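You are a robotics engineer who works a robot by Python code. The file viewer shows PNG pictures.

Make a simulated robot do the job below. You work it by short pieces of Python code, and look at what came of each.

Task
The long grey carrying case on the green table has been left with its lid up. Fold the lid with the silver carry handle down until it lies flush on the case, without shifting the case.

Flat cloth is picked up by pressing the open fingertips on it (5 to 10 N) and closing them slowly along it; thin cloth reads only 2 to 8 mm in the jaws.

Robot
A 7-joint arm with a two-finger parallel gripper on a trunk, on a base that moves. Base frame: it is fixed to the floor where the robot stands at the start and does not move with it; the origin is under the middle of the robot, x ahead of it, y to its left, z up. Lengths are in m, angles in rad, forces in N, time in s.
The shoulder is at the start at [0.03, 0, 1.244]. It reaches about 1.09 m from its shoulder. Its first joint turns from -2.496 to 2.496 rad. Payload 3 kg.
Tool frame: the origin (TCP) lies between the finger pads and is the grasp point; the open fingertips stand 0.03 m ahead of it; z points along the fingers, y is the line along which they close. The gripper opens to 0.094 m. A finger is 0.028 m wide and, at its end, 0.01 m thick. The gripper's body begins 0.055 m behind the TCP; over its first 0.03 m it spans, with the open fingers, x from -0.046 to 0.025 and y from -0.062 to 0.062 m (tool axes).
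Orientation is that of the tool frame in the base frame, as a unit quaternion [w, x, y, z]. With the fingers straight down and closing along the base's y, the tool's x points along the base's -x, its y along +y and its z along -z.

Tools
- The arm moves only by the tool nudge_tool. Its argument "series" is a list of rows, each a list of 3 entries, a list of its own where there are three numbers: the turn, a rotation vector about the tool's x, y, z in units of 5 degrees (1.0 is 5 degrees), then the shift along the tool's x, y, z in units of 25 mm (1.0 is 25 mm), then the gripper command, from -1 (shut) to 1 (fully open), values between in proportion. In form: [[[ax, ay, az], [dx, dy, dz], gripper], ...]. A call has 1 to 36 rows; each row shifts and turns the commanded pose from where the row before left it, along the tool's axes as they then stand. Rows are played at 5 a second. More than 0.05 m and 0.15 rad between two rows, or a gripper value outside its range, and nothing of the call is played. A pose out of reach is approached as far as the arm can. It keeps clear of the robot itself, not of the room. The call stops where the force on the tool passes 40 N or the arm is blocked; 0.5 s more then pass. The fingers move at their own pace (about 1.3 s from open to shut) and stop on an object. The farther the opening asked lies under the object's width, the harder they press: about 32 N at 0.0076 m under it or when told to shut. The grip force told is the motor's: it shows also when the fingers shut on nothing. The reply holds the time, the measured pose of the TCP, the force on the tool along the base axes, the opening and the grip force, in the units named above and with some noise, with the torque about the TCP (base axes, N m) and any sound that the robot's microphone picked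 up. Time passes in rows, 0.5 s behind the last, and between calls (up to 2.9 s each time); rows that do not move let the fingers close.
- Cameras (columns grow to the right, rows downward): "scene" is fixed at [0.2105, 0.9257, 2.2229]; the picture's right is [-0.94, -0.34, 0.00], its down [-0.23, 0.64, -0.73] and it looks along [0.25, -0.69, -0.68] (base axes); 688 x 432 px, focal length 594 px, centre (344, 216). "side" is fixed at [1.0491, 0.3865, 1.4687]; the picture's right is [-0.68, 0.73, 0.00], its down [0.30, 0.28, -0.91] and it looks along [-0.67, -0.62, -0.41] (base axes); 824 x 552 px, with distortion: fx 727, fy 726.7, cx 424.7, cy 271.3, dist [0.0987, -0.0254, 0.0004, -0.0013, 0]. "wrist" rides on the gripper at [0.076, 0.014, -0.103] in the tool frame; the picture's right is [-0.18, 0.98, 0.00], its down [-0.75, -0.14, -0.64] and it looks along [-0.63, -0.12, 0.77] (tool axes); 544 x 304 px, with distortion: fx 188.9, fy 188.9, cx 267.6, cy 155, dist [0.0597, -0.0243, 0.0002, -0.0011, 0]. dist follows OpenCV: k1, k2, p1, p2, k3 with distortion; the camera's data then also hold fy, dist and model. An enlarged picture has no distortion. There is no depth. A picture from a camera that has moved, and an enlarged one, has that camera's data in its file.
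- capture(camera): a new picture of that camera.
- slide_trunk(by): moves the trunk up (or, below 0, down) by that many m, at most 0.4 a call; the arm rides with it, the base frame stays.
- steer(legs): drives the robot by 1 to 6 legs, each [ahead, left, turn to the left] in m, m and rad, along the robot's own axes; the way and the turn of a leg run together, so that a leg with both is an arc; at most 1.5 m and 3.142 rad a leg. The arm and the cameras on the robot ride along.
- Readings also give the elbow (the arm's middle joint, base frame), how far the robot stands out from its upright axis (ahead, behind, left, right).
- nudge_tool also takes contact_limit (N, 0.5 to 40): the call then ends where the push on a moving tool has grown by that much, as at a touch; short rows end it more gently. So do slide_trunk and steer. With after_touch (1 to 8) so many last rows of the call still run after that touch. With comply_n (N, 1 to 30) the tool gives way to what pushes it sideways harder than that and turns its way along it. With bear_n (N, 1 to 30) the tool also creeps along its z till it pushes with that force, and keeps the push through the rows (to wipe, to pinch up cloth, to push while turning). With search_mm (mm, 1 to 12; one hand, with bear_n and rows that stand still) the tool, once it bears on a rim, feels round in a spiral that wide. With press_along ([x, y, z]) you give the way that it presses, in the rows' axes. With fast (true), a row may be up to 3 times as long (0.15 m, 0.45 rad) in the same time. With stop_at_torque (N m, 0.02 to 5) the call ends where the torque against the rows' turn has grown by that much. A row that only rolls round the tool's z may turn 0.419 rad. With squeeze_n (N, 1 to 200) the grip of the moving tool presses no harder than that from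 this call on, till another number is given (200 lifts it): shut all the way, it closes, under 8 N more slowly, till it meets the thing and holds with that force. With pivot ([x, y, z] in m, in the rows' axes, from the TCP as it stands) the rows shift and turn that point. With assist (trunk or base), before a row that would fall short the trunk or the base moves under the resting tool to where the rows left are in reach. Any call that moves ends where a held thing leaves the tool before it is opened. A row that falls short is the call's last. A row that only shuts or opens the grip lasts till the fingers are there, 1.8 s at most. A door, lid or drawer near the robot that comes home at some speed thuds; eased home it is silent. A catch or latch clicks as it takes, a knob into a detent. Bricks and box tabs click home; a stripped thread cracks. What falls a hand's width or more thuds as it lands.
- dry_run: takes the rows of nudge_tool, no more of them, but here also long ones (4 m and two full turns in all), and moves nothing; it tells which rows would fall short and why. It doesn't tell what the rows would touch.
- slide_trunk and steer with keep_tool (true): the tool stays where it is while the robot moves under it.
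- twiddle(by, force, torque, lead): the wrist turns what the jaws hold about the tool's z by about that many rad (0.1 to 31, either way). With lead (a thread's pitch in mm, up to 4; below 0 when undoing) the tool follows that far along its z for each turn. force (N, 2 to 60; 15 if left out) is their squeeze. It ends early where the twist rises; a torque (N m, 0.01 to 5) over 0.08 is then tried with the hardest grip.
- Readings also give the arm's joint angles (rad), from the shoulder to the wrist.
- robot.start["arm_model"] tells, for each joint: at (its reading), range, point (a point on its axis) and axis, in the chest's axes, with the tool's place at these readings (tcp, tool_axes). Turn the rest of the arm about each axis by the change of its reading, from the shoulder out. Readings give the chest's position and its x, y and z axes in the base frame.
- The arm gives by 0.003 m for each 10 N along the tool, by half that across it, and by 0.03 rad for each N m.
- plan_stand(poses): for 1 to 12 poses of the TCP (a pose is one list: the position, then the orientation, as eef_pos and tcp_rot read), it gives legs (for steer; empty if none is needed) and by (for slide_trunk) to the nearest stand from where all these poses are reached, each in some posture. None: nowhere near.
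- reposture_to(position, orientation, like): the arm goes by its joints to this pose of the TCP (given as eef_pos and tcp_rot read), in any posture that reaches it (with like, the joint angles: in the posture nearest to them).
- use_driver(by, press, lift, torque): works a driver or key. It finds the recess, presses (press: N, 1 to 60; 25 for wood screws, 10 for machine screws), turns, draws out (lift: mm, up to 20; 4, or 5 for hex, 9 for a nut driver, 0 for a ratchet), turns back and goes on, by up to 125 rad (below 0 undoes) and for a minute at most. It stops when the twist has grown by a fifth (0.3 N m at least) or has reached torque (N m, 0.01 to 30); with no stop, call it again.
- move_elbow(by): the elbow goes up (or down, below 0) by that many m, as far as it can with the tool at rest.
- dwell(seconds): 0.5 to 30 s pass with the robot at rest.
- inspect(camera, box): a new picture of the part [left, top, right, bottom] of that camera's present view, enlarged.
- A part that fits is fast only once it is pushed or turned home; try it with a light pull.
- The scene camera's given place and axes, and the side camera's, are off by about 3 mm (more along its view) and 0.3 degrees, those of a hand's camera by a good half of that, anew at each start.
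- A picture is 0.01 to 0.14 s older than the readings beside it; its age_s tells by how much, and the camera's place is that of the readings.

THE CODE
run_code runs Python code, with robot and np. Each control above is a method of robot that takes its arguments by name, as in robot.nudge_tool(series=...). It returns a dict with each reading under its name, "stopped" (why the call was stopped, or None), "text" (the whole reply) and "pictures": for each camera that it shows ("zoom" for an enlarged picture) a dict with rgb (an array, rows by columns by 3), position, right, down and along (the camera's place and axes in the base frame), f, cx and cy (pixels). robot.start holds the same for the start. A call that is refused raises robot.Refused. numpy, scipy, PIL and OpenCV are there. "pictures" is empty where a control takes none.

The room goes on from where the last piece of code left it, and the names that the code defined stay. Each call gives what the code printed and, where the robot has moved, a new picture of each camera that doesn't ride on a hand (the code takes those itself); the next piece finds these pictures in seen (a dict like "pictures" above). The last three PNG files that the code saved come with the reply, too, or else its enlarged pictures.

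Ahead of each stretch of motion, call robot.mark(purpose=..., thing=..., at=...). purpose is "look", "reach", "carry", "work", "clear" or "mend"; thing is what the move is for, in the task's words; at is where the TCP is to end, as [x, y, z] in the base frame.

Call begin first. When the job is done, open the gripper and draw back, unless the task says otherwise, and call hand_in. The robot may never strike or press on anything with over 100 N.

Request:
begin()

```text
The code runs in /workdir/runs/start0.
t: 0.0
eef_pos: [0.5539, -0.1289, 1.296]
tcp_rot: [0.001, 0.0, 1.0, -0.001]
contact_force: [-0.2, 0.6, 0.5]
torque: [0.0, 0.03, -0.02]
grip_width: 0.0941
finger_force: 0.0
joint angles: [0.093, 0.206, 0.143, 0.354, -0.262, 0.367, -0.141]
elbow: [0.3674, -0.1002, 1.6666]
trunk travel left (down, up): [-0.336, 0.054]
robot x, y, heading: [-0.0015, -0.001, 0.002]
stands out: [0.612, 0.266, 0.239, 0.239]
chest position: [0.0047, -0.0001, 1.3276]
chest axes: [[1.0, 0.0, -0.0024], [0.0, 1.0, 0.0003], [0.0024, -0.0003, 1.0]]
at 0 s; pictures: scene, side
```

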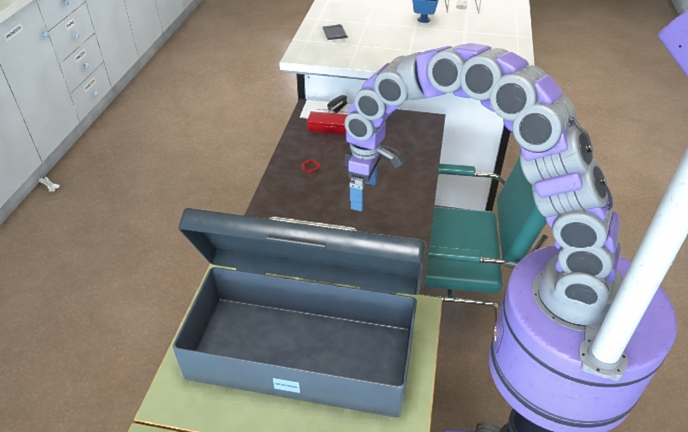

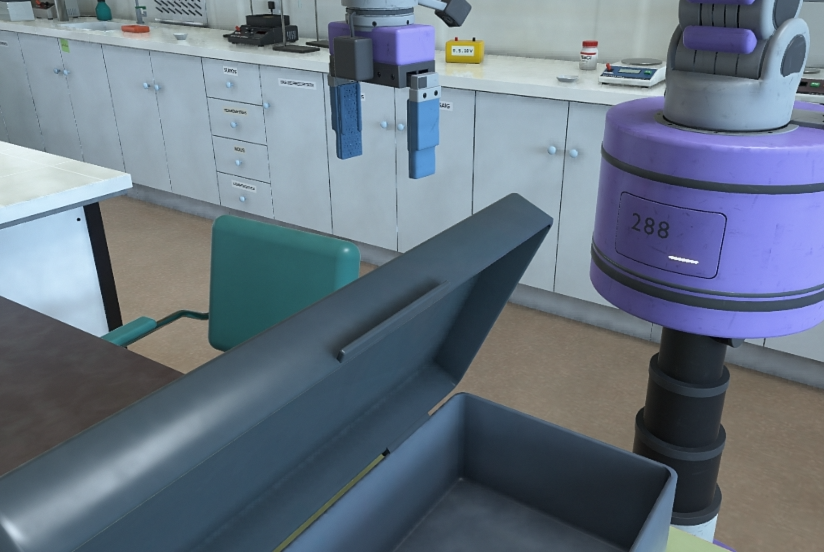

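```python
from PIL import Image
print(robot.start.keys())
print(robot.start['arm_model'])
for k,v in robot.start['pictures'].items():
    print(k,{a:b for a,b in v.items() if a!='rgb'})
w=robot.capture(camera='wrist')
print(w['text'])
p=w['pictures']['wrist']
print({a:b for a,b in p.items() if a!='rgb'})
Image.fromarray(p['rgb']).resize((1088,608),Image.LANCZOS).save('w0.png')
W0=p
z=robot.inspect(camera='scene',box=[150,180,450,432])
Z0=z['pictures']['zoom']
print({a:b for a,b in Z0.items() if a!='rgb'},Z0['rgb'].shape)
Image.fromarray(Z0['rgb']).save('z0.png')
```

```text
dict_keys(['stopped', 'text', 't', 'eef_pos', 'tcp_rot', 'contact_force', 'torque', 'grip_width', 'finger_force', 'joint angles', 'elbow', 'trunk travel left (down, up)', 'robot x, y, heading', 'stands out', 'chest position', 'chest axes', 'pictures', 'arm_model'])
{'at': [0.09198, 0.2063, 0.14382, 0.35343, -0.26145, 0.36722, -0.1419], 'range': [[-2.46091, 2.46091], [-0.41888, 0.64577], [-0.62832, 0.62832], [-0.29671, 0.64577], [-2.86234, 2.86234], [-0.68068, 0.68068], [-3.00197, 3.00197]], 'point': [[0.027, 0.0004, -0.0841], [0.0676, -0.0033, 0.1302], [0.1448, -0.0202, 0.2409], [0.3626, -0.1022, 0.3374], [0.4229, -0.1108, 0.3068], [0.5467, -0.1284, 0.1655], [0.547, -0.1284, 0.1055]], 'axis': [[0.0024, -0.0003, -1.0], [0.2753, 2.9873, -0.0003], [1.6251, -0.1499, -1.1561], [1.0049, 3.7595, 0.9252], [0.8848, -0.1261, -0.4485], [0.4239, 2.9699, 0.001], [0.0041, -0.0002, -1.0]], 'slides': [False, False, False, False, False, False, False], 'tcp': [0.5475, -0.1285, -0.0295], 'tool_axes': [[-1.0, -0.0001, -0.0041], [-0.0001, 1.0, -0.0002], [0.0041, -0.0002, -1.0]]}
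scene {'position': array([0.2105, 0.9257, 2.2229]), 'right': array([-0.9388, -0.3445,  0.    ]), 'down': array([-0.2344,  0.6387, -0.7329]), 'along': array([ 0.2525, -0.688 , -0.6803]), 'f': 593.5, 'cx': 344.0, 'cy': 216.0, 'age_s': 0.048}
wrist {'position': array([ 0.4764, -0.1157,  1.3968]), 'right': array([1.844e-01, 9.828e-01, 2.000e-04]), 'down': array([ 0.7537, -0.1415,  0.6418]), 'along': array([ 0.6308, -0.1182, -0.7669]), 'f': 188.9, 'cx': 267.6, 'cy': 155.0, 'fy': 188.9, 'dist': array([ 0.0597, -0.0243,  0.0002, -0.0011,  0.    ]), 'model': 'radial', 'age_s': 0.029}
side {'position': array([1.0491, 0.3865, 1.4687]), 'right': array([-0.6822,  0.7311,  0.    ]), 'down': array([ 0.3005,  0.2803, -0.9117]), 'along': array([-0.6666, -0.622 , -0.4109]), 'f': 727.0, 'cx': 424.7, 'cy': 271.3, 'fy': 726.7, 'dist': array([ 0.0987, -0.0254,  0.0004, -0.0013,  0.    ]), 'model': 'radial', 'age_s': 0.039}
taken
{'position': array([ 0.4764, -0.1157,  1.3968]), 'right': array([1.844e-01, 9.828e-01, 2.000e-04]), 'down': array([ 0.7537, -0.1415,  0.6418]), 'along': array([ 0.6308, -0.1182, -0.7669]), 'f': 188.9, 'cx': 267.6, 'cy': 155.0, 'fy': 188.9, 'dist': array([ 0.0597, -0.0243,  0.0002, -0.0011,  0.    ]), 'model': 'radial', 'age_s': 0.029}
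{'position': array([0.2105, 0.9257, 2.2229]), 'right': array([-0.9388, -0.3445,  0.    ]), 'down': array([-0.2344,  0.6387, -0.7329]), 'along': array([ 0.2525, -0.688 , -0.6803]), 'f': 1017.4, 'cx': 419.4, 'cy': 61.7, 'age_s': 0.048} (432, 688, 3)
at 0 s; pictures: w0.png, z0.png
```

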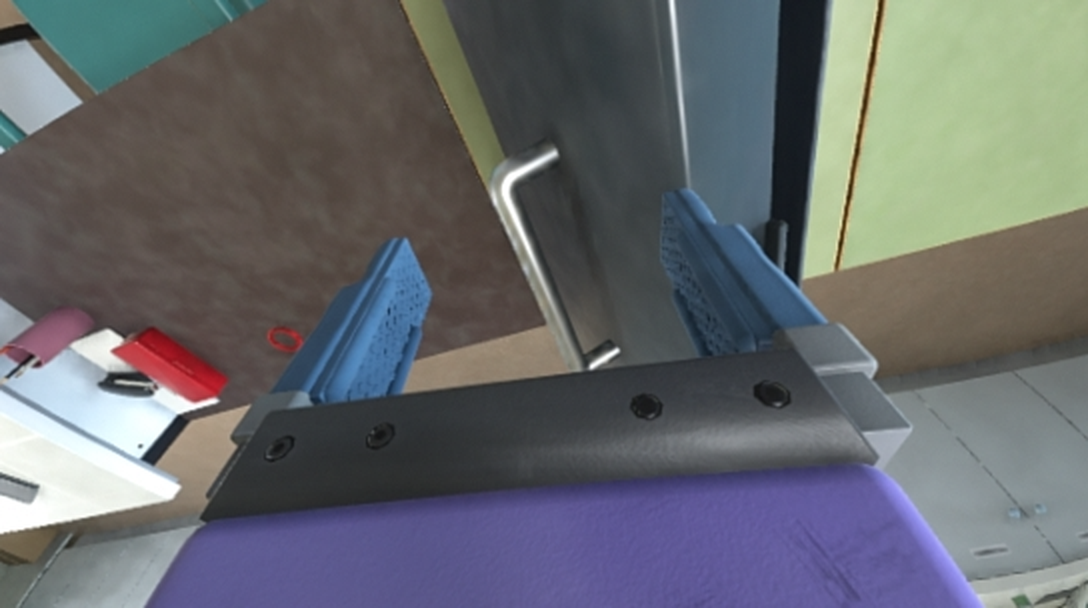

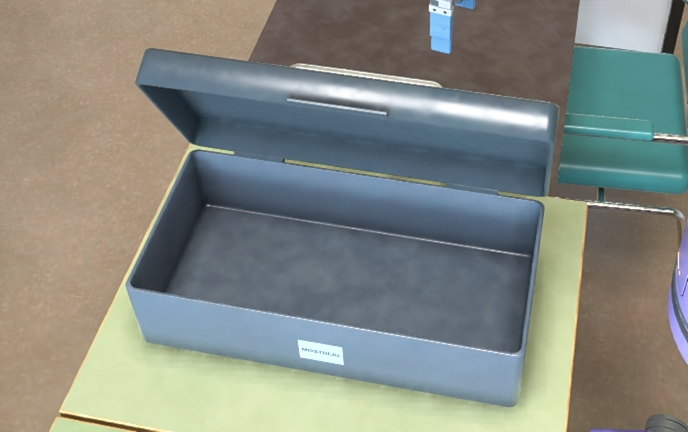

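```python
Z={}
def zoom(name,cam,box):
    z=robot.inspect(camera=cam,box=box)['pictures']['zoom']
    Z[name]=z
    im=Image.fromarray(z['rgb'])
    im.save(name+'.png')
    print(name,z['rgb'].shape,z['f'],z['cx'],z['cy'])
    return z
zoom('a','scene',[340,220,460,310])
zoom('b','side',[400,170,600,304])
zoom('c','side',[360,340,700,552])
```

```text
a (432, 688, 3) 2848.6 75.2 -19.2
b (549, 824, 3) 2984.1 104.6 414.9
c (549, 824, 3) 1780.8 158.0 -131.4
at 0 s; pictures: a.png, b.png, c.png
```

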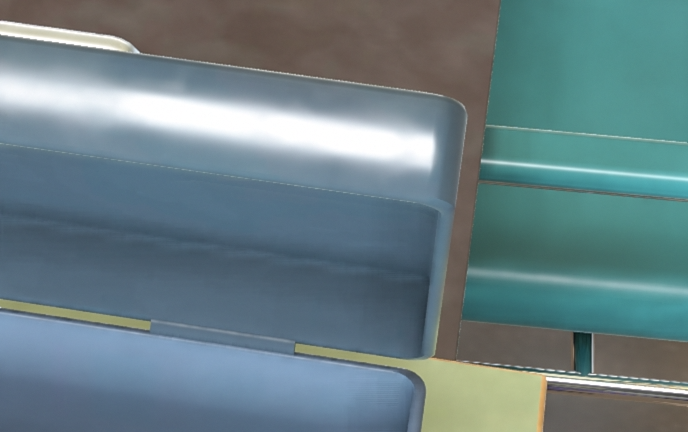

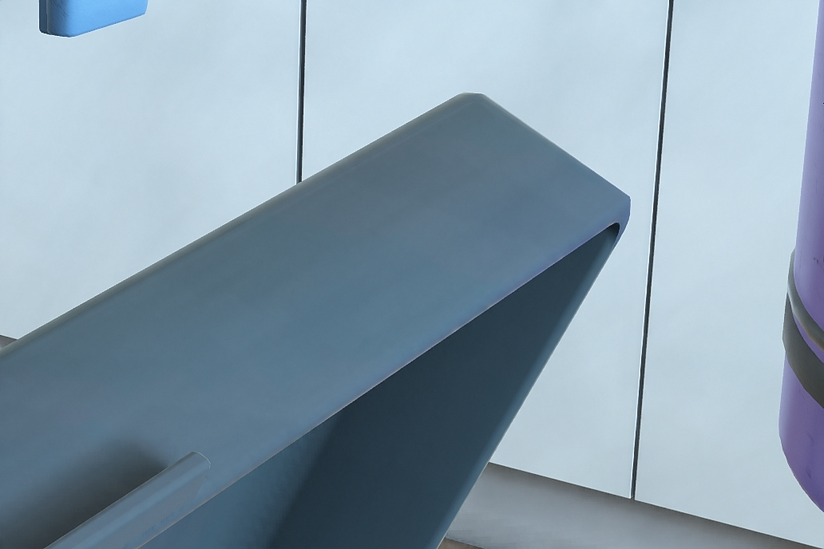

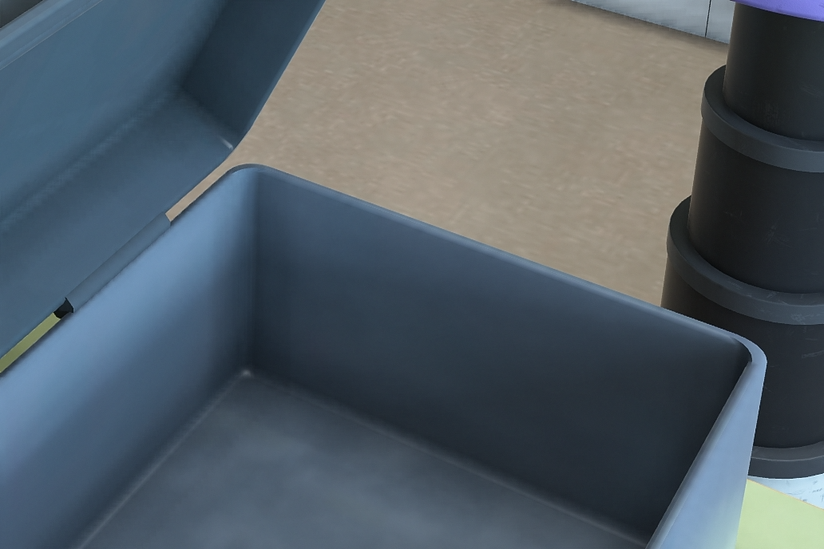

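```python
zoom('d','scene',[165,195,285,285])
zoom('e','scene',[250,200,370,290])
zoom('f','scene',[340,340,460,430])
```

```text
d (432, 688, 3) 2848.6 915.2 100.8
e (432, 688, 3) 2848.6 507.2 76.8
f (432, 688, 3) 2848.6 75.2 -595.2
at 0 s; pictures: d.png, e.png, f.png
```

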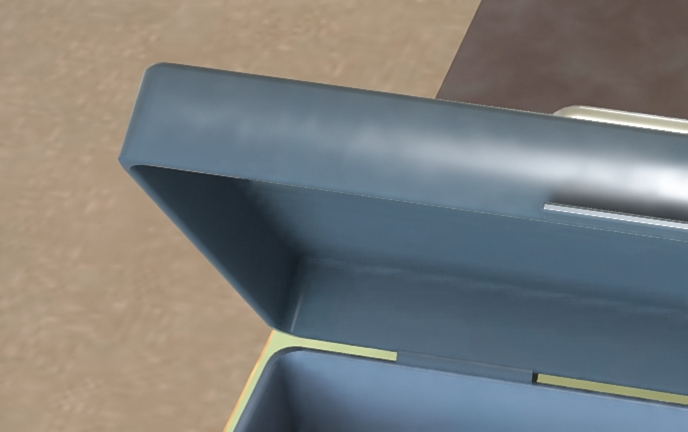

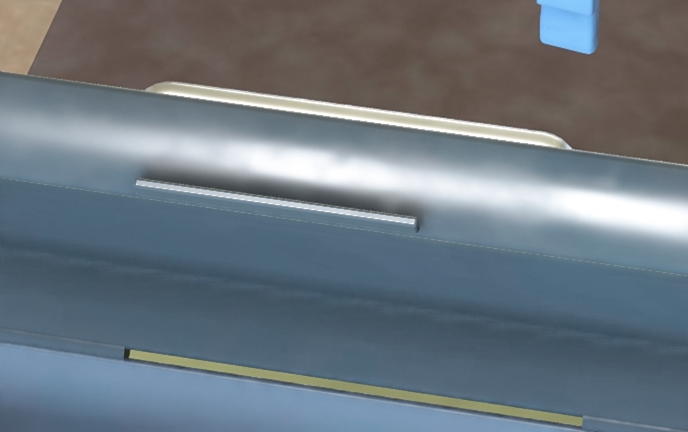

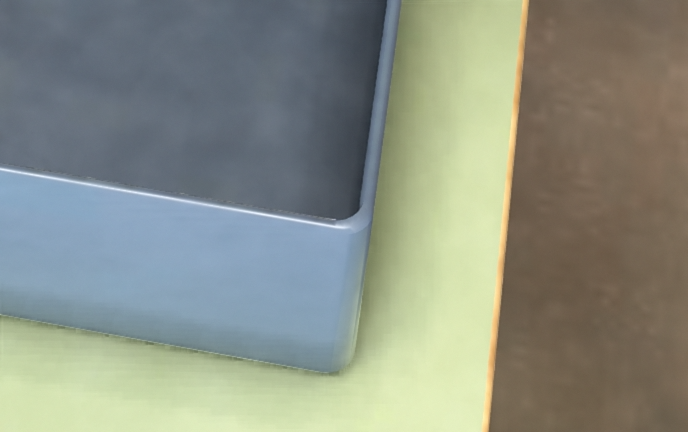

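```python
zoom('g','scene',[140,310,260,400])
zoom('h','side',[300,250,480,380])
zoom('i','wrist',[200,40,420,200])
```

```text
g (432, 688, 3) 2848.6 1035.2 -451.2
h (549, 824, 3) 3077.0 557.9 90.1
i (307, 544, 3) 368.3 192.2 219.8
at 0 s; pictures: g.png, h.png, i.png
```

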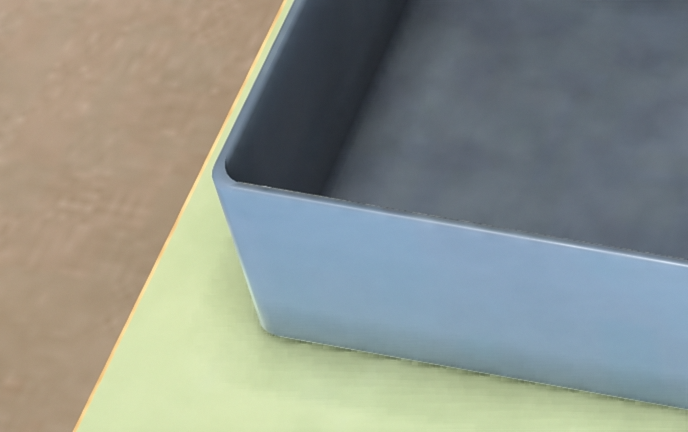

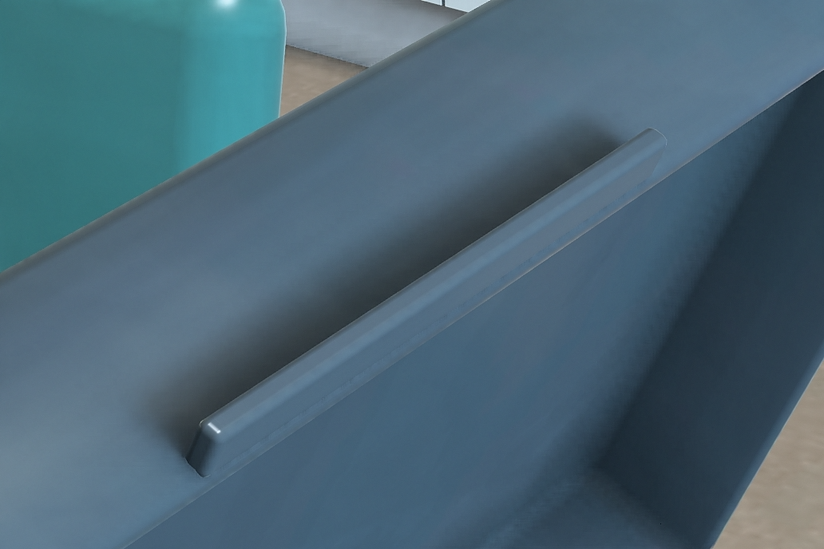

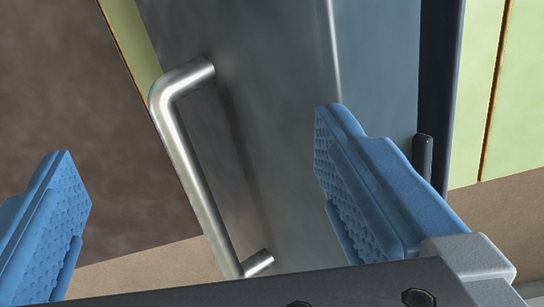

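```python
import cv2
np.set_printoptions(precision=4,suppress=True)
def ray(p,u,v):
    if 'dist' in p:
        K=np.array([[p['f'],0,p['cx']],[0,p.get('fy',p['f']),p['cy']],[0,0,1]])
        x,y=cv2.undistortPoints(np.array([[[u,v]]],float),K,np.array(p['dist'])).ravel()
    else:
        x=(u-p['cx'])/p['f'];y=(v-p['cy'])/p['f']
    d=x*np.array(p['right'])+y*np.array(p['down'])+np.array(p['along'])
    return np.array(p['position']),d/np.linalg.norm(d)
def tri(*obs):
    A=np.zeros((3,3));b=np.zeros(3);rs=[]
    for p,u,v in obs:
        o,d=ray(p,u,v);M=np.eye(3)-np.outer(d,d);A+=M;b+=M@o;rs.append((o,M))
    X=np.linalg.solve(A,b)
    return X,[round(float(np.linalg.norm(M@(X-o))),4) for o,M in rs]
def proj(p,X):
    X=np.atleast_2d(X)-np.array(p['position'])
    x=X@np.array(p['right']);y=X@np.array(p['down']);z=X@np.array(p['along'])
    x=x/z;y=y/z
    if 'dist' in p:
        k1,k2,p1,p2,k3=p['dist'];r2=x*x+y*y;s=1+k1*r2+k2*r2**2+k3*r2**3
        x,y=x*s+2*p1*x*y+p2*(r2+2*x*x),y*s+p1*(r2+2*y*y)+2*p2*x*y
    return np.stack([x*p['f']+p['cx'],y*p.get('fy',p['f'])+p['cy']],1)
def onz(p,u,v,z):
    o,d=ray(p,u,v);return o+d*(z-o[2])/d[2]
print('lid rim corner near',tri((Z['a'],448,205),(Z['b'],626,210)))
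print('lid top corner near',tri((Z['a'],458,102),(Z['b'],474,95)))
print('box back near',tri((Z['a'],418,372),(Z['c'],246,166)))
print('box front near',tri((Z['f'],360,221),(Z['c'],758,349)))
print('hinge near end',tri((Z['a'],295,347),(Z['c'],167,217)))
print('hinge far end',tri((Z['a'],151,326),(Z['c'],66,303)))
print('tab near',tri((Z['e'],416,219),(Z['h'],654,132)))
print('tab far',tri((Z['e'],138,181),(Z['h'],211,426)))
print('lid hinge corner',tri((Z['a'],428,355),(Z['c'],236,148)))
print('handle near bend',tri((Z['e'],552,140),(Z['i'],160,98)))
print('handle far bend',tri((Z['e'],168,89),(Z['i'],235,278)))
```

```text
lid rim corner near (array([ 0.3688, -0.0459,  1.1742]), [0.001, 0.001])
lid top corner near (array([ 0.3783, -0.0932,  1.1996]), [0.0014, 0.0014])
box back near (array([ 0.3921, -0.1594,  0.9003]), [0.0013, 0.0013])
box front near (array([0.3462, 0.1271, 0.903 ]), [0.0009, 0.0009])
hinge near end (array([ 0.4656, -0.1508,  0.9058]), [0.0007, 0.0007])
hinge far end (array([ 0.5523, -0.1388,  0.9041]), [0.0014, 0.0014])
tab near (array([ 0.6006, -0.0036,  1.1908]), [0.0004, 0.0004])
tab far (array([0.745 , 0.0191, 1.1897]), [0.0006, 0.0006])
lid hinge corner (array([ 0.3891, -0.1694,  0.9063]), [0.0011, 0.0011])
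handle near bend (array([ 0.5835, -0.1621,  1.1077]), [0.0007, 0.0007])
handle far bend (array([ 0.8044, -0.1258,  1.1105]), [0.0027, 0.0027])
at 0 s; pictures: none, as the robot has not moved
```

```python
print('far front top',onz(Z['g'],222,180,0.902))
print('far back top',onz(Z['d'],275,349,0.902))
print('far hinge a',onz(Z['d'],397,355,0.905),onz(Z['d'],535,376,0.905))
print('near hinge',onz(Z['a'],295,347,0.905),onz(Z['a'],151,326,0.905))
print('front edge',onz(Z['g'],260,187,0.902),onz(Z['g'],680,263,0.902),onz(Z['f'],10,170,0.902),onz(Z['f'],320,221,0.902))
z=zoom('j','wrist',[235,60,305,110]);Image.fromarray(z['rgb']).resize((1088,614),Image.LANCZOS).save('j.png')
z=zoom('k','wrist',[260,145,330,195]);Image.fromarray(z['rgb']).resize((1088,614),Image.LANCZOS).save('k.png')
z=zoom('l','wrist',[180,0,440,190]);Image.fromarray(z['rgb']).resize((1088,614),Image.LANCZOS).save('l.png')
```

```text
far front top [0.945  0.2233 0.902 ]
far back top [ 0.997  -0.0593  0.902 ]
far hinge a [ 0.9216 -0.0787  0.905 ] [ 0.8337 -0.0925  0.905 ]
near hinge [ 0.4656 -0.1505  0.905 ] [ 0.5517 -0.1363  0.905 ]
front edge [0.9229 0.22   0.902 ] [0.6856 0.1844 0.902 ] [0.5283 0.1599 0.902 ] [0.3658 0.1325 0.902 ]
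j (307, 544, 3) 1183.0 257.0 587.5
k (307, 544, 3) 1163.5 104.0 61.7
l (307, 544, 3) 312.7 204.7 249.4
at 0 s; pictures: j.png, k.png, l.png
```

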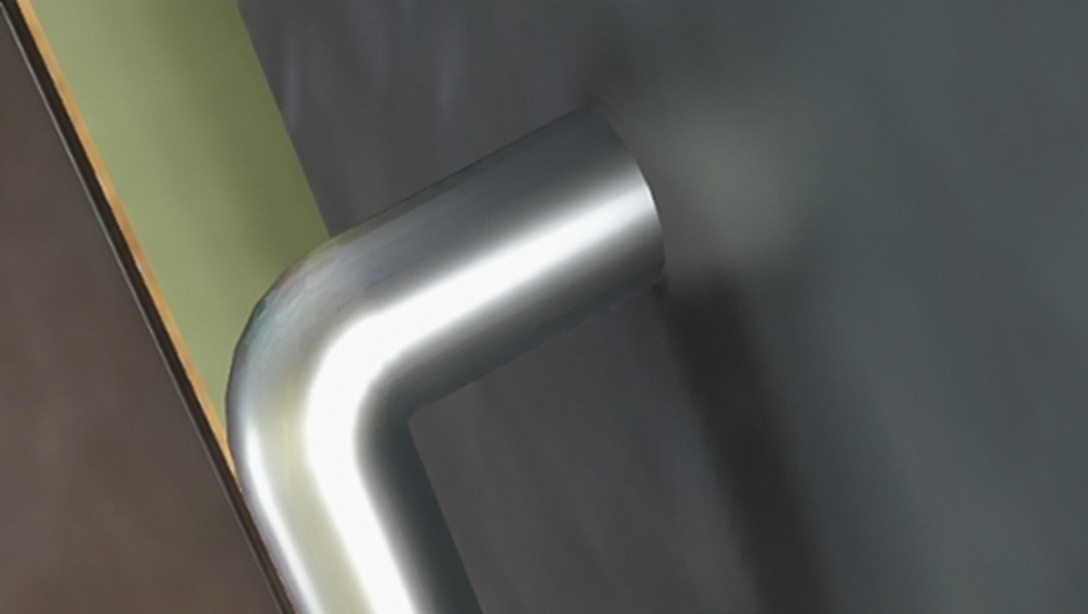

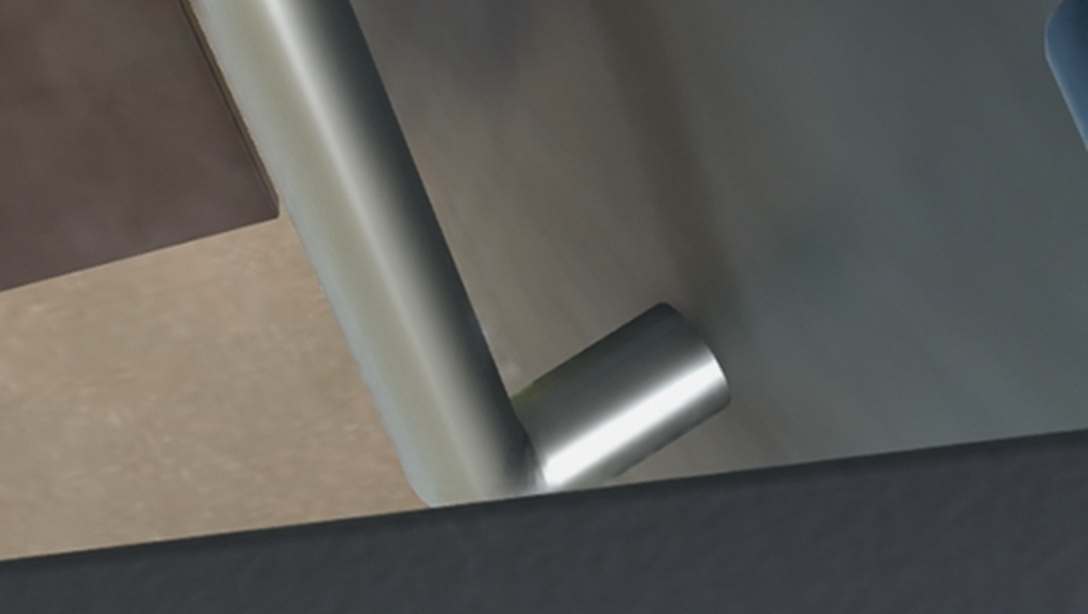

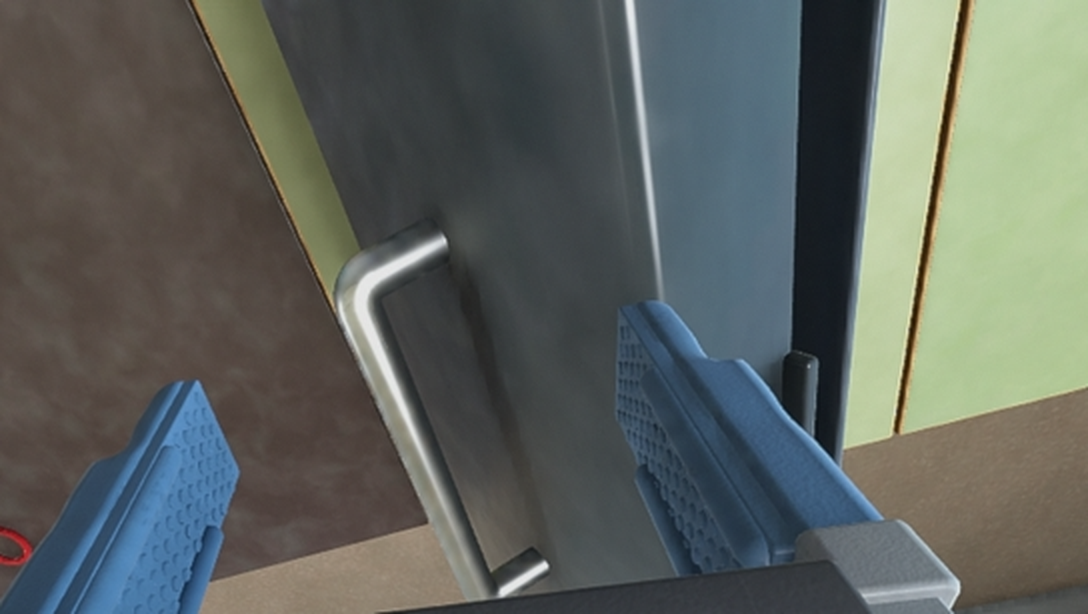

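```python
yaw=np.arctan2(-0.0787+0.1505,0.9216-0.4656);print(np.degrees(yaw),np.degrees(np.arctan2(0.22-0.1325,0.9229-0.3658)))
U=np.array([np.cos(yaw),np.sin(yaw),0]);V=np.array([-np.sin(yaw),np.cos(yaw),0]);EZ=np.array([0,0,1.])
H=np.array([(0.4656+0.9216)/2,(-0.1505-0.0787)/2,0.904])
def cs(X): X=np.array(X)-H; return np.array([X@U,X@V,X[2]])
def r2(p,u,v):
    o,d=ray(p,u,v);o=cs(o)[1:];d=np.array([d@V,d[2]]);d/=np.linalg.norm(d);return o,d
def ang(p,u,v): o,d=r2(p,u,v);return np.degrees(np.arctan2(d[0],-d[1]))
def x2(a,b):
    (o1,d1),(o2,d2)=a,b
    t=np.linalg.solve(np.array([d1,-d2]).T,o2-o1);return o1+t[0]*d1
print('wrist cam',cs(Z['j']['position']))
print('bar L edge',ang(Z['j'],296/2,610/2),ang(Z['k'],193/2,2/2),ang(Z['k'],400/2,462/2))
print('bar R edge',ang(Z['j'],482/2,610/2),ang(Z['k'],351/2,2/2),ang(Z['k'],510/2,396/2))
print('scene bar top',ang(Z['e'],180,82),ang(Z['e'],545,131))
print('scene lid top edge',ang(Z['e'],10,72),ang(Z['e'],680,163),ang(Z['d'],170,63),ang(Z['a'],440,95))
print('side lid top edge',ang(Z['b'],10,345),ang(Z['b'],455,97),ang(Z['h'],5,270))
print('side lid rim inner',ang(Z['b'],150,543),ang(Z['b'],600,233),ang(Z['h'],140,538))
print('scene lid rim inner',ang(Z['d'],150,167),ang(Z['e'],680,273),ang(Z['a'],400,199))
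print('wrist lid rim outer',ang(Z['l'],802/2,2/2),ang(Z['l'],792/2,340/2))
print('wrist lid back-top edge',ang(Z['l'],262/2,2/2),ang(Z['l'],355/2,236/2))
print('wrist box front edge',ang(Z['l'],887/2,2/2),ang(Z['l'],844/2,440/2))
print('lid top-front',x2(r2(Z['e'],10,72),r2(Z['h'],5,270)))
print('lid rim inner',x2(r2(Z['e'],680,273),r2(Z['b'],150,543)))
print('lid rim outer',x2(r2(Z['l'],792/2,340/2),r2(Z['b'],150,540)))
print('box front',x2(r2(Z['l'],844/2,440/2),r2(Z['f'],10,172)))
pl=x2(r2(Z['e'],545,131),r2(Z['k'],193/2,1));pr=x2(r2(Z['e'],545,131),r2(Z['k'],351/2,1));print(pl,pr)
for n,X in dict(rim=[0.3688,-0.0459,1.1742],top=[0.3783,-0.0932,1.1996],bb=[0.3921,-0.1594,0.9003],bf=[0.3462,0.1271,0.903],hn=[0.5835,-0.1621,1.1077],hf=[0.8044,-0.1258,1.1105],tn=[0.6006,-0.0036,1.1908],tf=[0.745,0.0191,1.1897],lh=[0.3891,-0.1694,0.9063]).items(): print(n,cs(X))
print('post foot',ang(Z['j'],628/2,195/2),ang(Z['k'],700/2,352/2))
```

```text
8.948106495422342 8.926145177030707
wrist cam [-0.2147  0.0327  0.4928]
bar L edge -14.63630027855996 -14.53673866276156 -14.528554924125118
bar R edge -10.241094567963678 -10.169521139464209 -10.059931844004876
scene bar top -45.57119011972546 -45.593574892859294
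scene lid top edge -45.29583946096976 -45.32492188943255 -45.27026061382072 -45.29493741692971
side lid top edge -54.31445345111713 -54.38304280573452 -54.30510206756243
side lid rim inner -47.33306665211016 -47.46282413492195 -47.330861781630254
scene lid rim inner -43.04076634230848 -43.13627864532365 -43.13251921204932
wrist lid rim outer 24.460967766416786 24.65581346989945
wrist lid back-top edge -10.332268652161277 -10.323938951613659
wrist box front edge 29.04000147441163 29.292566473232654
lid top-front [0.0787 0.3053]
lid rim inner [0.1201 0.2701]
lid rim outer [0.1303 0.2802]
box front [0.3044 0.0084]
[-0.0445  0.1952] [-0.0156  0.2234]
rim [-0.3102  0.1184  0.2702]
top [-0.3081  0.0702  0.2956]
bb [-0.3048  0.0026 -0.0037]
bf [-0.3056  0.2928 -0.001 ]
hn [-0.1161 -0.0298  0.2037]
hf [ 0.1077 -0.0283  0.2065]
tn [-0.0746  0.1241  0.2868]
tf [0.0716 0.1241 0.2857]
lh [-0.3093 -0.0068  0.0023]
post foot -3.492434920672011 -3.327694838634129
at 0 s; pictures: none, as the robot has not moved
```

```python
from scipy.spatial.transform import Rotation as Rot, Slerp
def RQ(q): return Rot.from_quat([q[1],q[2],q[3],q[0]])
def QR(R): q=R.as_quat(); return [q[3],q[0],q[1],q[2]]
P0=np.array(robot.start['eef_pos']);R0=RQ(robot.start['tcp_rot'])
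def w3(u,v,z): return H+u*U+v*V+z*EZ
def toolR(tilt):
    t=np.radians(tilt);z=np.sin(t)*V-np.cos(t)*EZ;x=-U;y=np.cross(z,x)
    return Rot.from_matrix(np.array([x,y,z]).T)
def rows_for(P,R,poses):
    rows=[]
    for p,r,g in poses:
        rows.append([list(map(float,(R.inv()*r).as_rotvec()/np.radians(5))),list(map(float,R.inv().apply(p-P)/0.025)),float(g)])
        P,R=p,r
    return rows
def G(w): return 2*w/0.094-1
def overlay(name,p,pts,col=(255,0,0)):
    im=np.ascontiguousarray(p['rgb']).copy()
    for u,v in proj(p,np.array(pts)): cv2.circle(im,(int(round(u)),int(round(v))),2,col,-1)
    Image.fromarray(im).save(name)
tips=[P0+R0.apply([x,s*y,0.03]) for x in(-.014,.014) for s in(-1,1) for y in(.047,.057)]
overlay('m.png',zoom('m','side',[310,100,460,200]),tips)
overlay('n.png',zoom('n','scene',[320,150,410,222]),tips)
hb=np.array([-0.034,0.189]);rad=np.linalg.norm(hb);ph0=np.degrees(np.arctan2(hb[1],hb[0]))
for T0 in (22,30,40):
    poses=[]
    for back in (0.08,0.008):
        R=toolR(T0);poses.append((w3(0,*hb)-R.apply([0,0,back]),R,0))
    for d in np.linspace(0,68,12)[1:]:
        ph=np.radians(ph0-d);R=toolR(T0-d)
        poses.append((w3(0,rad*np.cos(ph),rad*np.sin(ph))-R.apply([0,0,.008]),R,0))
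    poses.append((poses[-1][0]-R.apply([0,0,.1]),R,0))
    print(T0,robot.dry_run(series=rows_for(P0,R0,poses))['text'])
```

```text
m (549, 824, 3) 4007.1 629.4 940.3
n (432, 688, 3) 3560.7 218.0 396.0
22 would fall short: row 1 (row 1: joint 6 at its end (1 is at the shoulder); short by 0.007 m and 0.017 rad; another posture of the arm reaches the last pose; with assist the robot looks for a place from which the rows are in reach)
30 would fall short: row 1, 2 (row 1: joint 6 at its end (1 is at the shoulder); short by 0.027 m and 0.07 rad; another posture of the arm reaches the last pose; with assist the robot looks for a place from which the rows are in reach)
40 would fall short: row 1, 2, 3 (row 1: joint 6 at its end (1 is at the shoulder); short by 0.048 m and 0.14 rad; another posture of the arm reaches the last pose; with assist the robot looks for a place from which the rows are in reach)
at 0 s; pictures: scene, side, m.png, n.png
```

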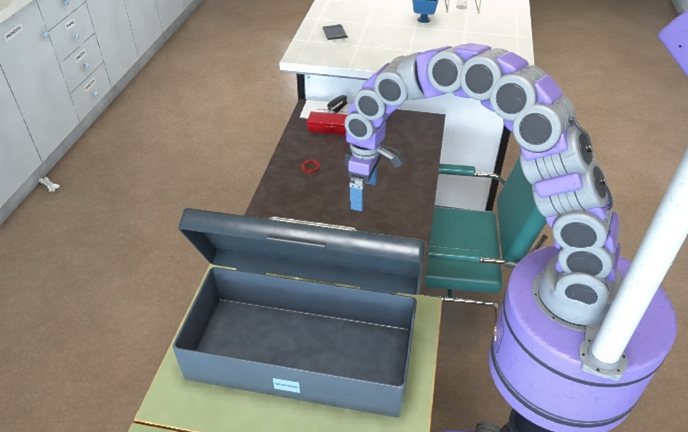

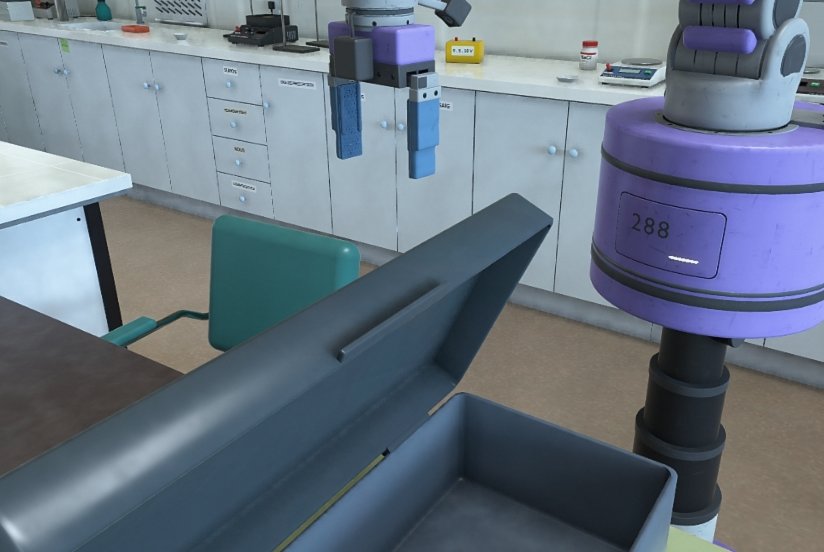

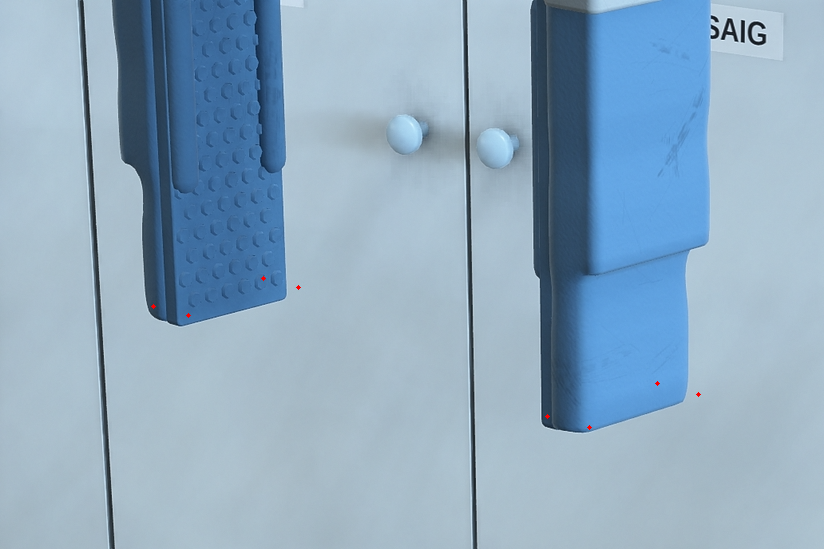

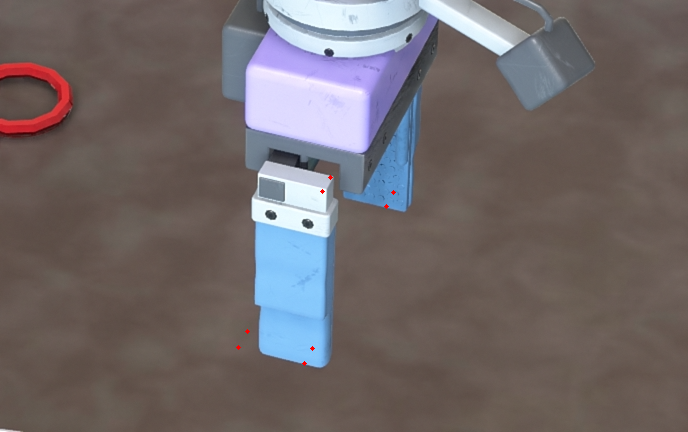

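```python
def fix(p,cam):
    q=dict(p);dx,dy={'scene':(22/3560.7,6/3560.7),'side':(-8/4007.1,9/4007.1)}[cam]
    q['cx']=p['cx']+dx*p['f'];q['cy']=p['cy']+dy*p['f'];return q
C={k:fix(Z[k],'scene') for k in 'adefg'};C.update({k:fix(Z[k],'side') for k in 'bch'});C.update({k:Z[k] for k in 'ijkl'})
def T(n,*o):
    X,e=tri(*[(C[k],u,v) for k,u,v in o]);print(n,X,cs(X),e);return X
T('lid rim corner near',('a',448,205),('b',626,210))
T('lid top corner near',('a',458,102),('b',474,95))
T('box back near',('a',418,372),('c',246,166))
T('box front near',('f',360,221),('c',758,349))
T('hinge near end',('a',295,347),('c',167,217))
T('hinge far end',('a',151,326),('c',66,303))
T('tab near',('e',416,219),('h',654,132))
T('tab near w',('e',416,219),('h',654,132),('l',401,178))
T('tab far',('e',138,181),('h',211,426))
T('lid hinge corner',('a',428,355),('c',236,148))
print(cs(onz(C['d'],397,355,0.905)),cs(onz(C['a'],295,347,0.905)))
zoom('o','side',[365,395,455,465])
def toolR(tilt,lean=0):
    t=np.radians(tilt);z=np.sin(t)*V-np.cos(t)*EZ;x=-U;y=np.cross(z,x)
    return Rot.from_matrix(np.array([x,y,z]).T)*Rot.from_euler('y',-lean,degrees=True)
for T0,u0,lean in ((25,-0.03,0),(25,-0.05,0),(25,-0.03,10),(30,-0.04,10),(35,-0.04,10),(25,0,10)):
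    poses=[]
    for back in (0.08,0.008):
        R=toolR(T0,lean);poses.append((w3(u0,*hb)-R.apply([0,0,back]),R,0))
    for d in np.linspace(0,68,12)[1:]:
        ph=np.radians(ph0-d);R=toolR(T0-d,lean)
        poses.append((w3(u0,rad*np.cos(ph),rad*np.sin(ph))-R.apply([0,0,.008]),R,0))
    poses.append((poses[-1][0]-R.apply([0,0,.1]),R,0))
    print(T0,u0,lean,robot.dry_run(series=rows_for(P0,R0,poses))['text'])
```

```text
lid rim corner near [ 0.3767 -0.0395  1.1805] [-0.3014  0.1234  0.2765] [0.0004, 0.0004]
lid top corner near [ 0.3862 -0.0863  1.2057] [-0.2992  0.0757  0.3017] [0.0006, 0.0006]
box back near [ 0.4011 -0.1495  0.912 ] [-0.2944  0.011   0.008 ] [0.0015, 0.0015]
box front near [0.3545 0.1322 0.9123] [-0.2966  0.2965  0.0083] [0.0001, 0.0001]
hinge near end [ 0.4741 -0.1406  0.9179] [-0.2209  0.0085  0.0139] [0.0005, 0.0005]
hinge far end [ 0.56   -0.1282  0.9168] [-0.1341  0.0074  0.0128] [0.0012, 0.0012]
tab near [0.6073 0.0033 1.1975] [-0.0669  0.1299  0.2935] [0.0003, 0.0003]
tab near w [0.6056 0.002  1.1957] [-0.0688  0.1288  0.2917] [0.0023, 0.0005, 0.0023]
tab far [0.7506 0.0268 1.1973] [0.0782 0.1308 0.2933] [0.0003, 0.0003]
lid hinge corner [ 0.3982 -0.1594  0.9179] [-0.2988  0.0017  0.0139] [0.0013, 0.0013]
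[ 0.2428 -0.0017  0.001 ] [-0.22   -0.0016  0.001 ]
o (549, 824, 3) 5776.5 528.1 -979.4
25 -0.03 0 every row is in reach
25 -0.05 0 every row is in reach
25 -0.03 10 every row is in reach
30 -0.04 10 every row is in reach
35 -0.04 10 every row is in reach
25 0 10 every row is in reach
at 0 s; pictures: scene, side, o.png
```

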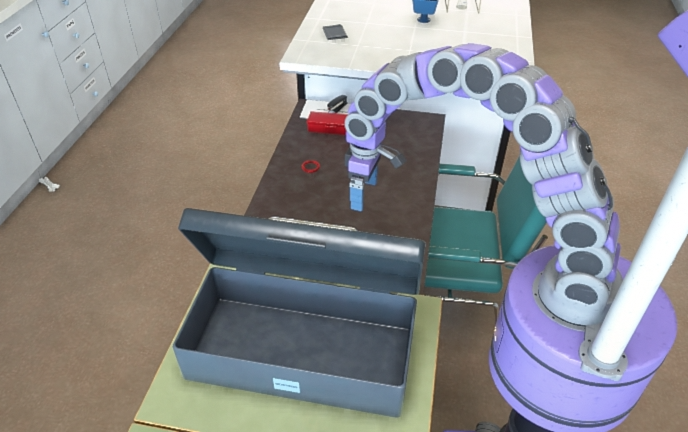

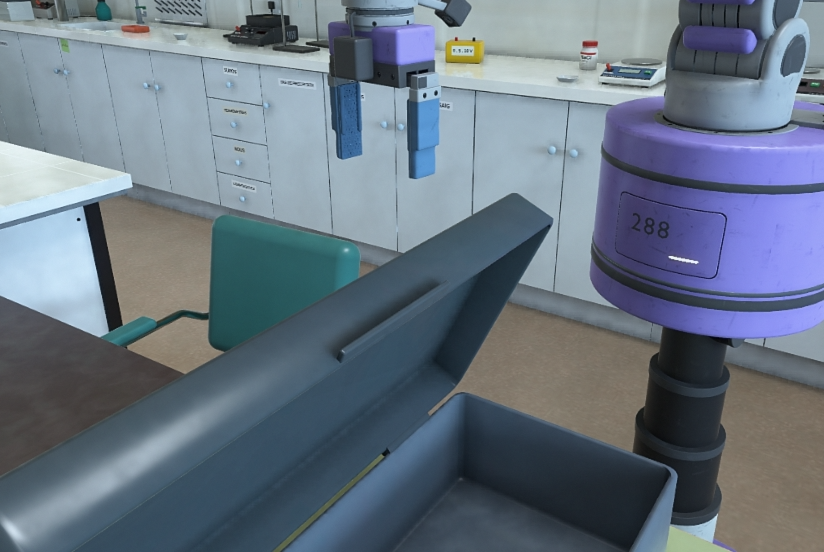

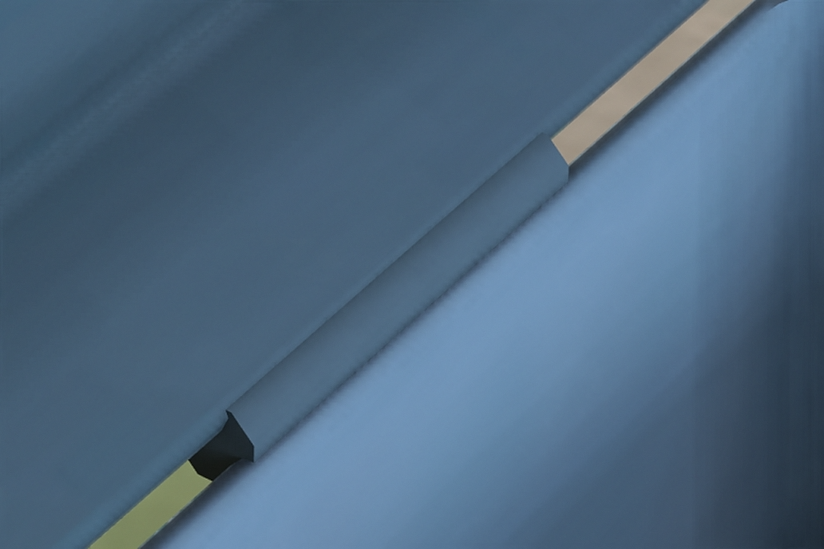

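```python
from scipy.optimize import least_squares
def sd(r,c): o,d=r; return d[0]*(c[1]-o[1])-d[1]*(c[0]-o[0])
obs=[r2(Z['k'],193/2,1),r2(Z['k'],351/2,1),r2(C['e'],545,131)]
s=least_squares(lambda x:[abs(sd(r,x[:2]))-x[2] for r in obs],[-0.033,0.185,0.012]);print(s.x)
hb=s.x[:2];hg=np.array([0.002,0.008]);TH=66.0
def lidc(p2,th=TH):
    t=np.radians(th);d=np.atleast_2d(p2)-hg
    return np.stack([d@[np.cos(t),np.sin(t)],d@[-np.sin(t),np.cos(t)]],1)
print('bar in lid',lidc(hb),'top',lidc([0.0757,0.3017]),'rim',lidc([0.1234,0.2765]),lidc(x2(r2(C['e'],10,72),r2(C['h'],5,270))))
def hand_pts(w):
    pts=[[x,s*y,z] for x in(-.014,.014) for s in(-1,1) for y,z in((w/2,.03),(w/2+.01,.03),(w/2+.016,.0),(w/2+.02,-.055))]
    pts+=[[x,y,z] for x in(-.046,.025) for y in(-.062,.062) for z in(-.055,-.085,-.13,-.2)]
    pts+=[[x,y,z] for x in(.06,.11) for y in(-.01,.04) for z in(-.085,-.13)]
    return np.array(pts)
def clear(p,R,w,th=TH):
    X=p+R.apply(hand_pts(w));c=np.array([cs(x)[1:] for x in X]);l=lidc(c,th)
    da=np.maximum(np.maximum(0.005-l[:,0],l[:,0]-0.303),0);dn=l[:,1]-0.057
    d=np.where(da>0,np.hypot(da,np.maximum(dn,0)),dn);return round(float(d.min()),4),int(d.argmin())
T0,u0,lean=30,-0.03,6
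Rg=toolR(T0,lean);Pg=w3(u0,*hb)-Rg.apply([0,0,0.010]);Ppre=Pg-Rg.apply([0,0,0.06])
print(Pg,Ppre,clear(Pg,Rg,0.05))
N=10;sl=Slerp([0,1],Rot.concatenate([R0,Rg]));c1=Ppre-Rg.apply([0,0,0.04])
app=[]
for i in range(1,N+1):
    t=i/N;t=0.5*t+0.5*(3*t*t-2*t**3)
    p=(1-t)**2*P0+2*t*(1-t)*c1+t*t*Ppre;w=0.094+(0.05-0.094)*min(1,i/8)
    app.append((p,sl(t),G(w)));print(p,clear(p,sl(t),w))
rows=rows_for(P0,R0,app);print(np.array([[np.linalg.norm(r[0])*0.0873,np.linalg.norm(r[1])*.025] for r in rows]).max(0))
print(robot.dry_run(series=rows)['text'])
```

```text
[-0.0333  0.1916  0.0117]
bar in lid [[0.1534 0.1069]] top [[0.2983 0.0521]] rim [[ 0.2947 -0.0017]] [[0.2994 0.0535]]
[ 0.6689 -0.1572  1.1042] [ 0.6673 -0.1877  1.1559] (0.012, 13)
[ 0.5678 -0.1386  1.2828] (0.0472, 13)
[ 0.5855 -0.1506  1.2655] (0.046, 13)
[ 0.6045 -0.1631  1.2462] (0.0533, 13)
[ 0.6227 -0.1743  1.2266] (0.0605, 13)
[ 0.6385 -0.1831  1.2081] (0.0656, 13)
[ 0.6508 -0.1889  1.1918] (0.0683, 13)
[ 0.6594 -0.1915  1.1784] (0.0688, 13)
[ 0.6644 -0.1915  1.168 ] (0.0676, 13)
[ 0.6667 -0.1898  1.1606] (0.0638, 13)
[ 0.6673 -0.1877  1.1559] (0.0603, 13)
[0.0682 0.0298]
every row is in reach
at 0 s; pictures: scene, side
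```

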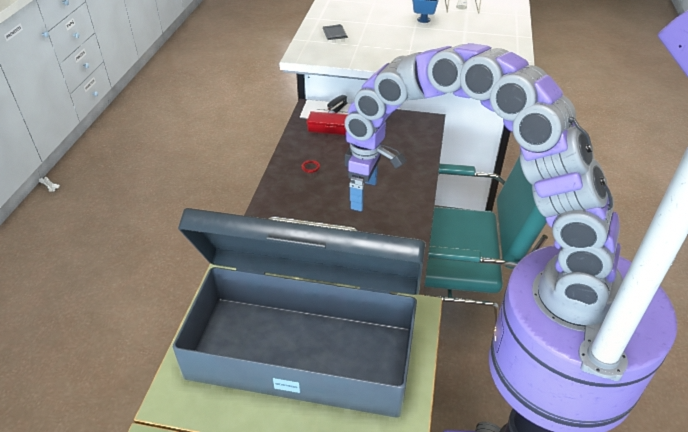

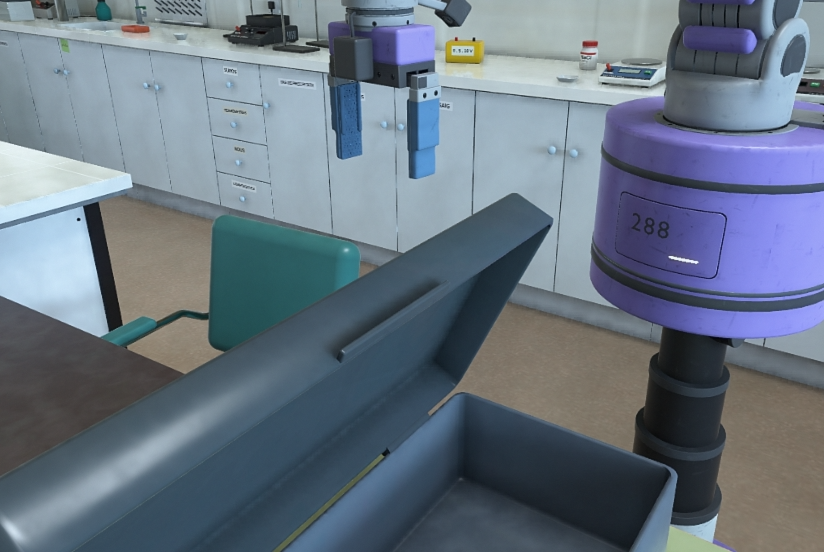

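```python
robot.mark(purpose='reach',thing='silver carry handle of the lid',at=list(map(float,Pg)))
r=robot.nudge_tool(series=rows);print(r['text'])
Pc,Rc=app[-1][0],app[-1][1]
print(np.array(r['eef_pos'])-Pc,(Rc.inv()*RQ(r['tcp_rot'])).as_rotvec())
W1=robot.capture(camera='wrist')['pictures']['wrist']
def big(name,p,pts=None,s=2):
    im=cv2.resize(p['rgb'],None,fx=s,fy=s,interpolation=cv2.INTER_CUBIC)
    if pts is not None:
        for u,v in proj(p,np.array(pts)): cv2.circle(im,(int(round(u*s)),int(round(v*s))),2,(255,0,0),-1)
    Image.fromarray(im).save(name)
bar=[w3(u,*hb) for u in np.linspace(-.11,.11,12)]
big('w1.png',W1,bar)
big('p.png',zoom('p','wrist',[190,20,350,180]),bar)
```

```text
t: 3.2
eef_pos: [0.6672, -0.188, 1.1555]
tcp_rot: [0.027, -0.063, 0.963, 0.262]
contact_force: [-0.6, 0.4, 0.9]
torque: [-0.01, 0.02, 0.0]
grip_width: 0.0498
finger_force: 0.0
joint angles: [0.12, 0.494, 0.253, 0.049, 0.403, 0.581, -0.737]
elbow: [0.4697, -0.2041, 1.4438]
joints allow a turn about the tool's z of: [3.665, -2.269]
trunk travel left (down, up): [-0.336, 0.054]
robot x, y, heading: [-0.0015, -0.001, 0.002]
stands out: [0.732, 0.266, 0.239, 0.367]
chest position: [0.005, -0.0018, 1.3284]
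chest axes: [[1.0, -0.0001, -0.0031], [0.0001, 1.0, 0.0012], [0.0031, -0.0012, 1.0]]
[-0.0001 -0.0003 -0.0004] [-0.0011  0.0069 -0.0007]
p (307, 544, 3) 369.6 267.1 258.2
at 3 s; pictures: scene, side, w1.png, p.png
```

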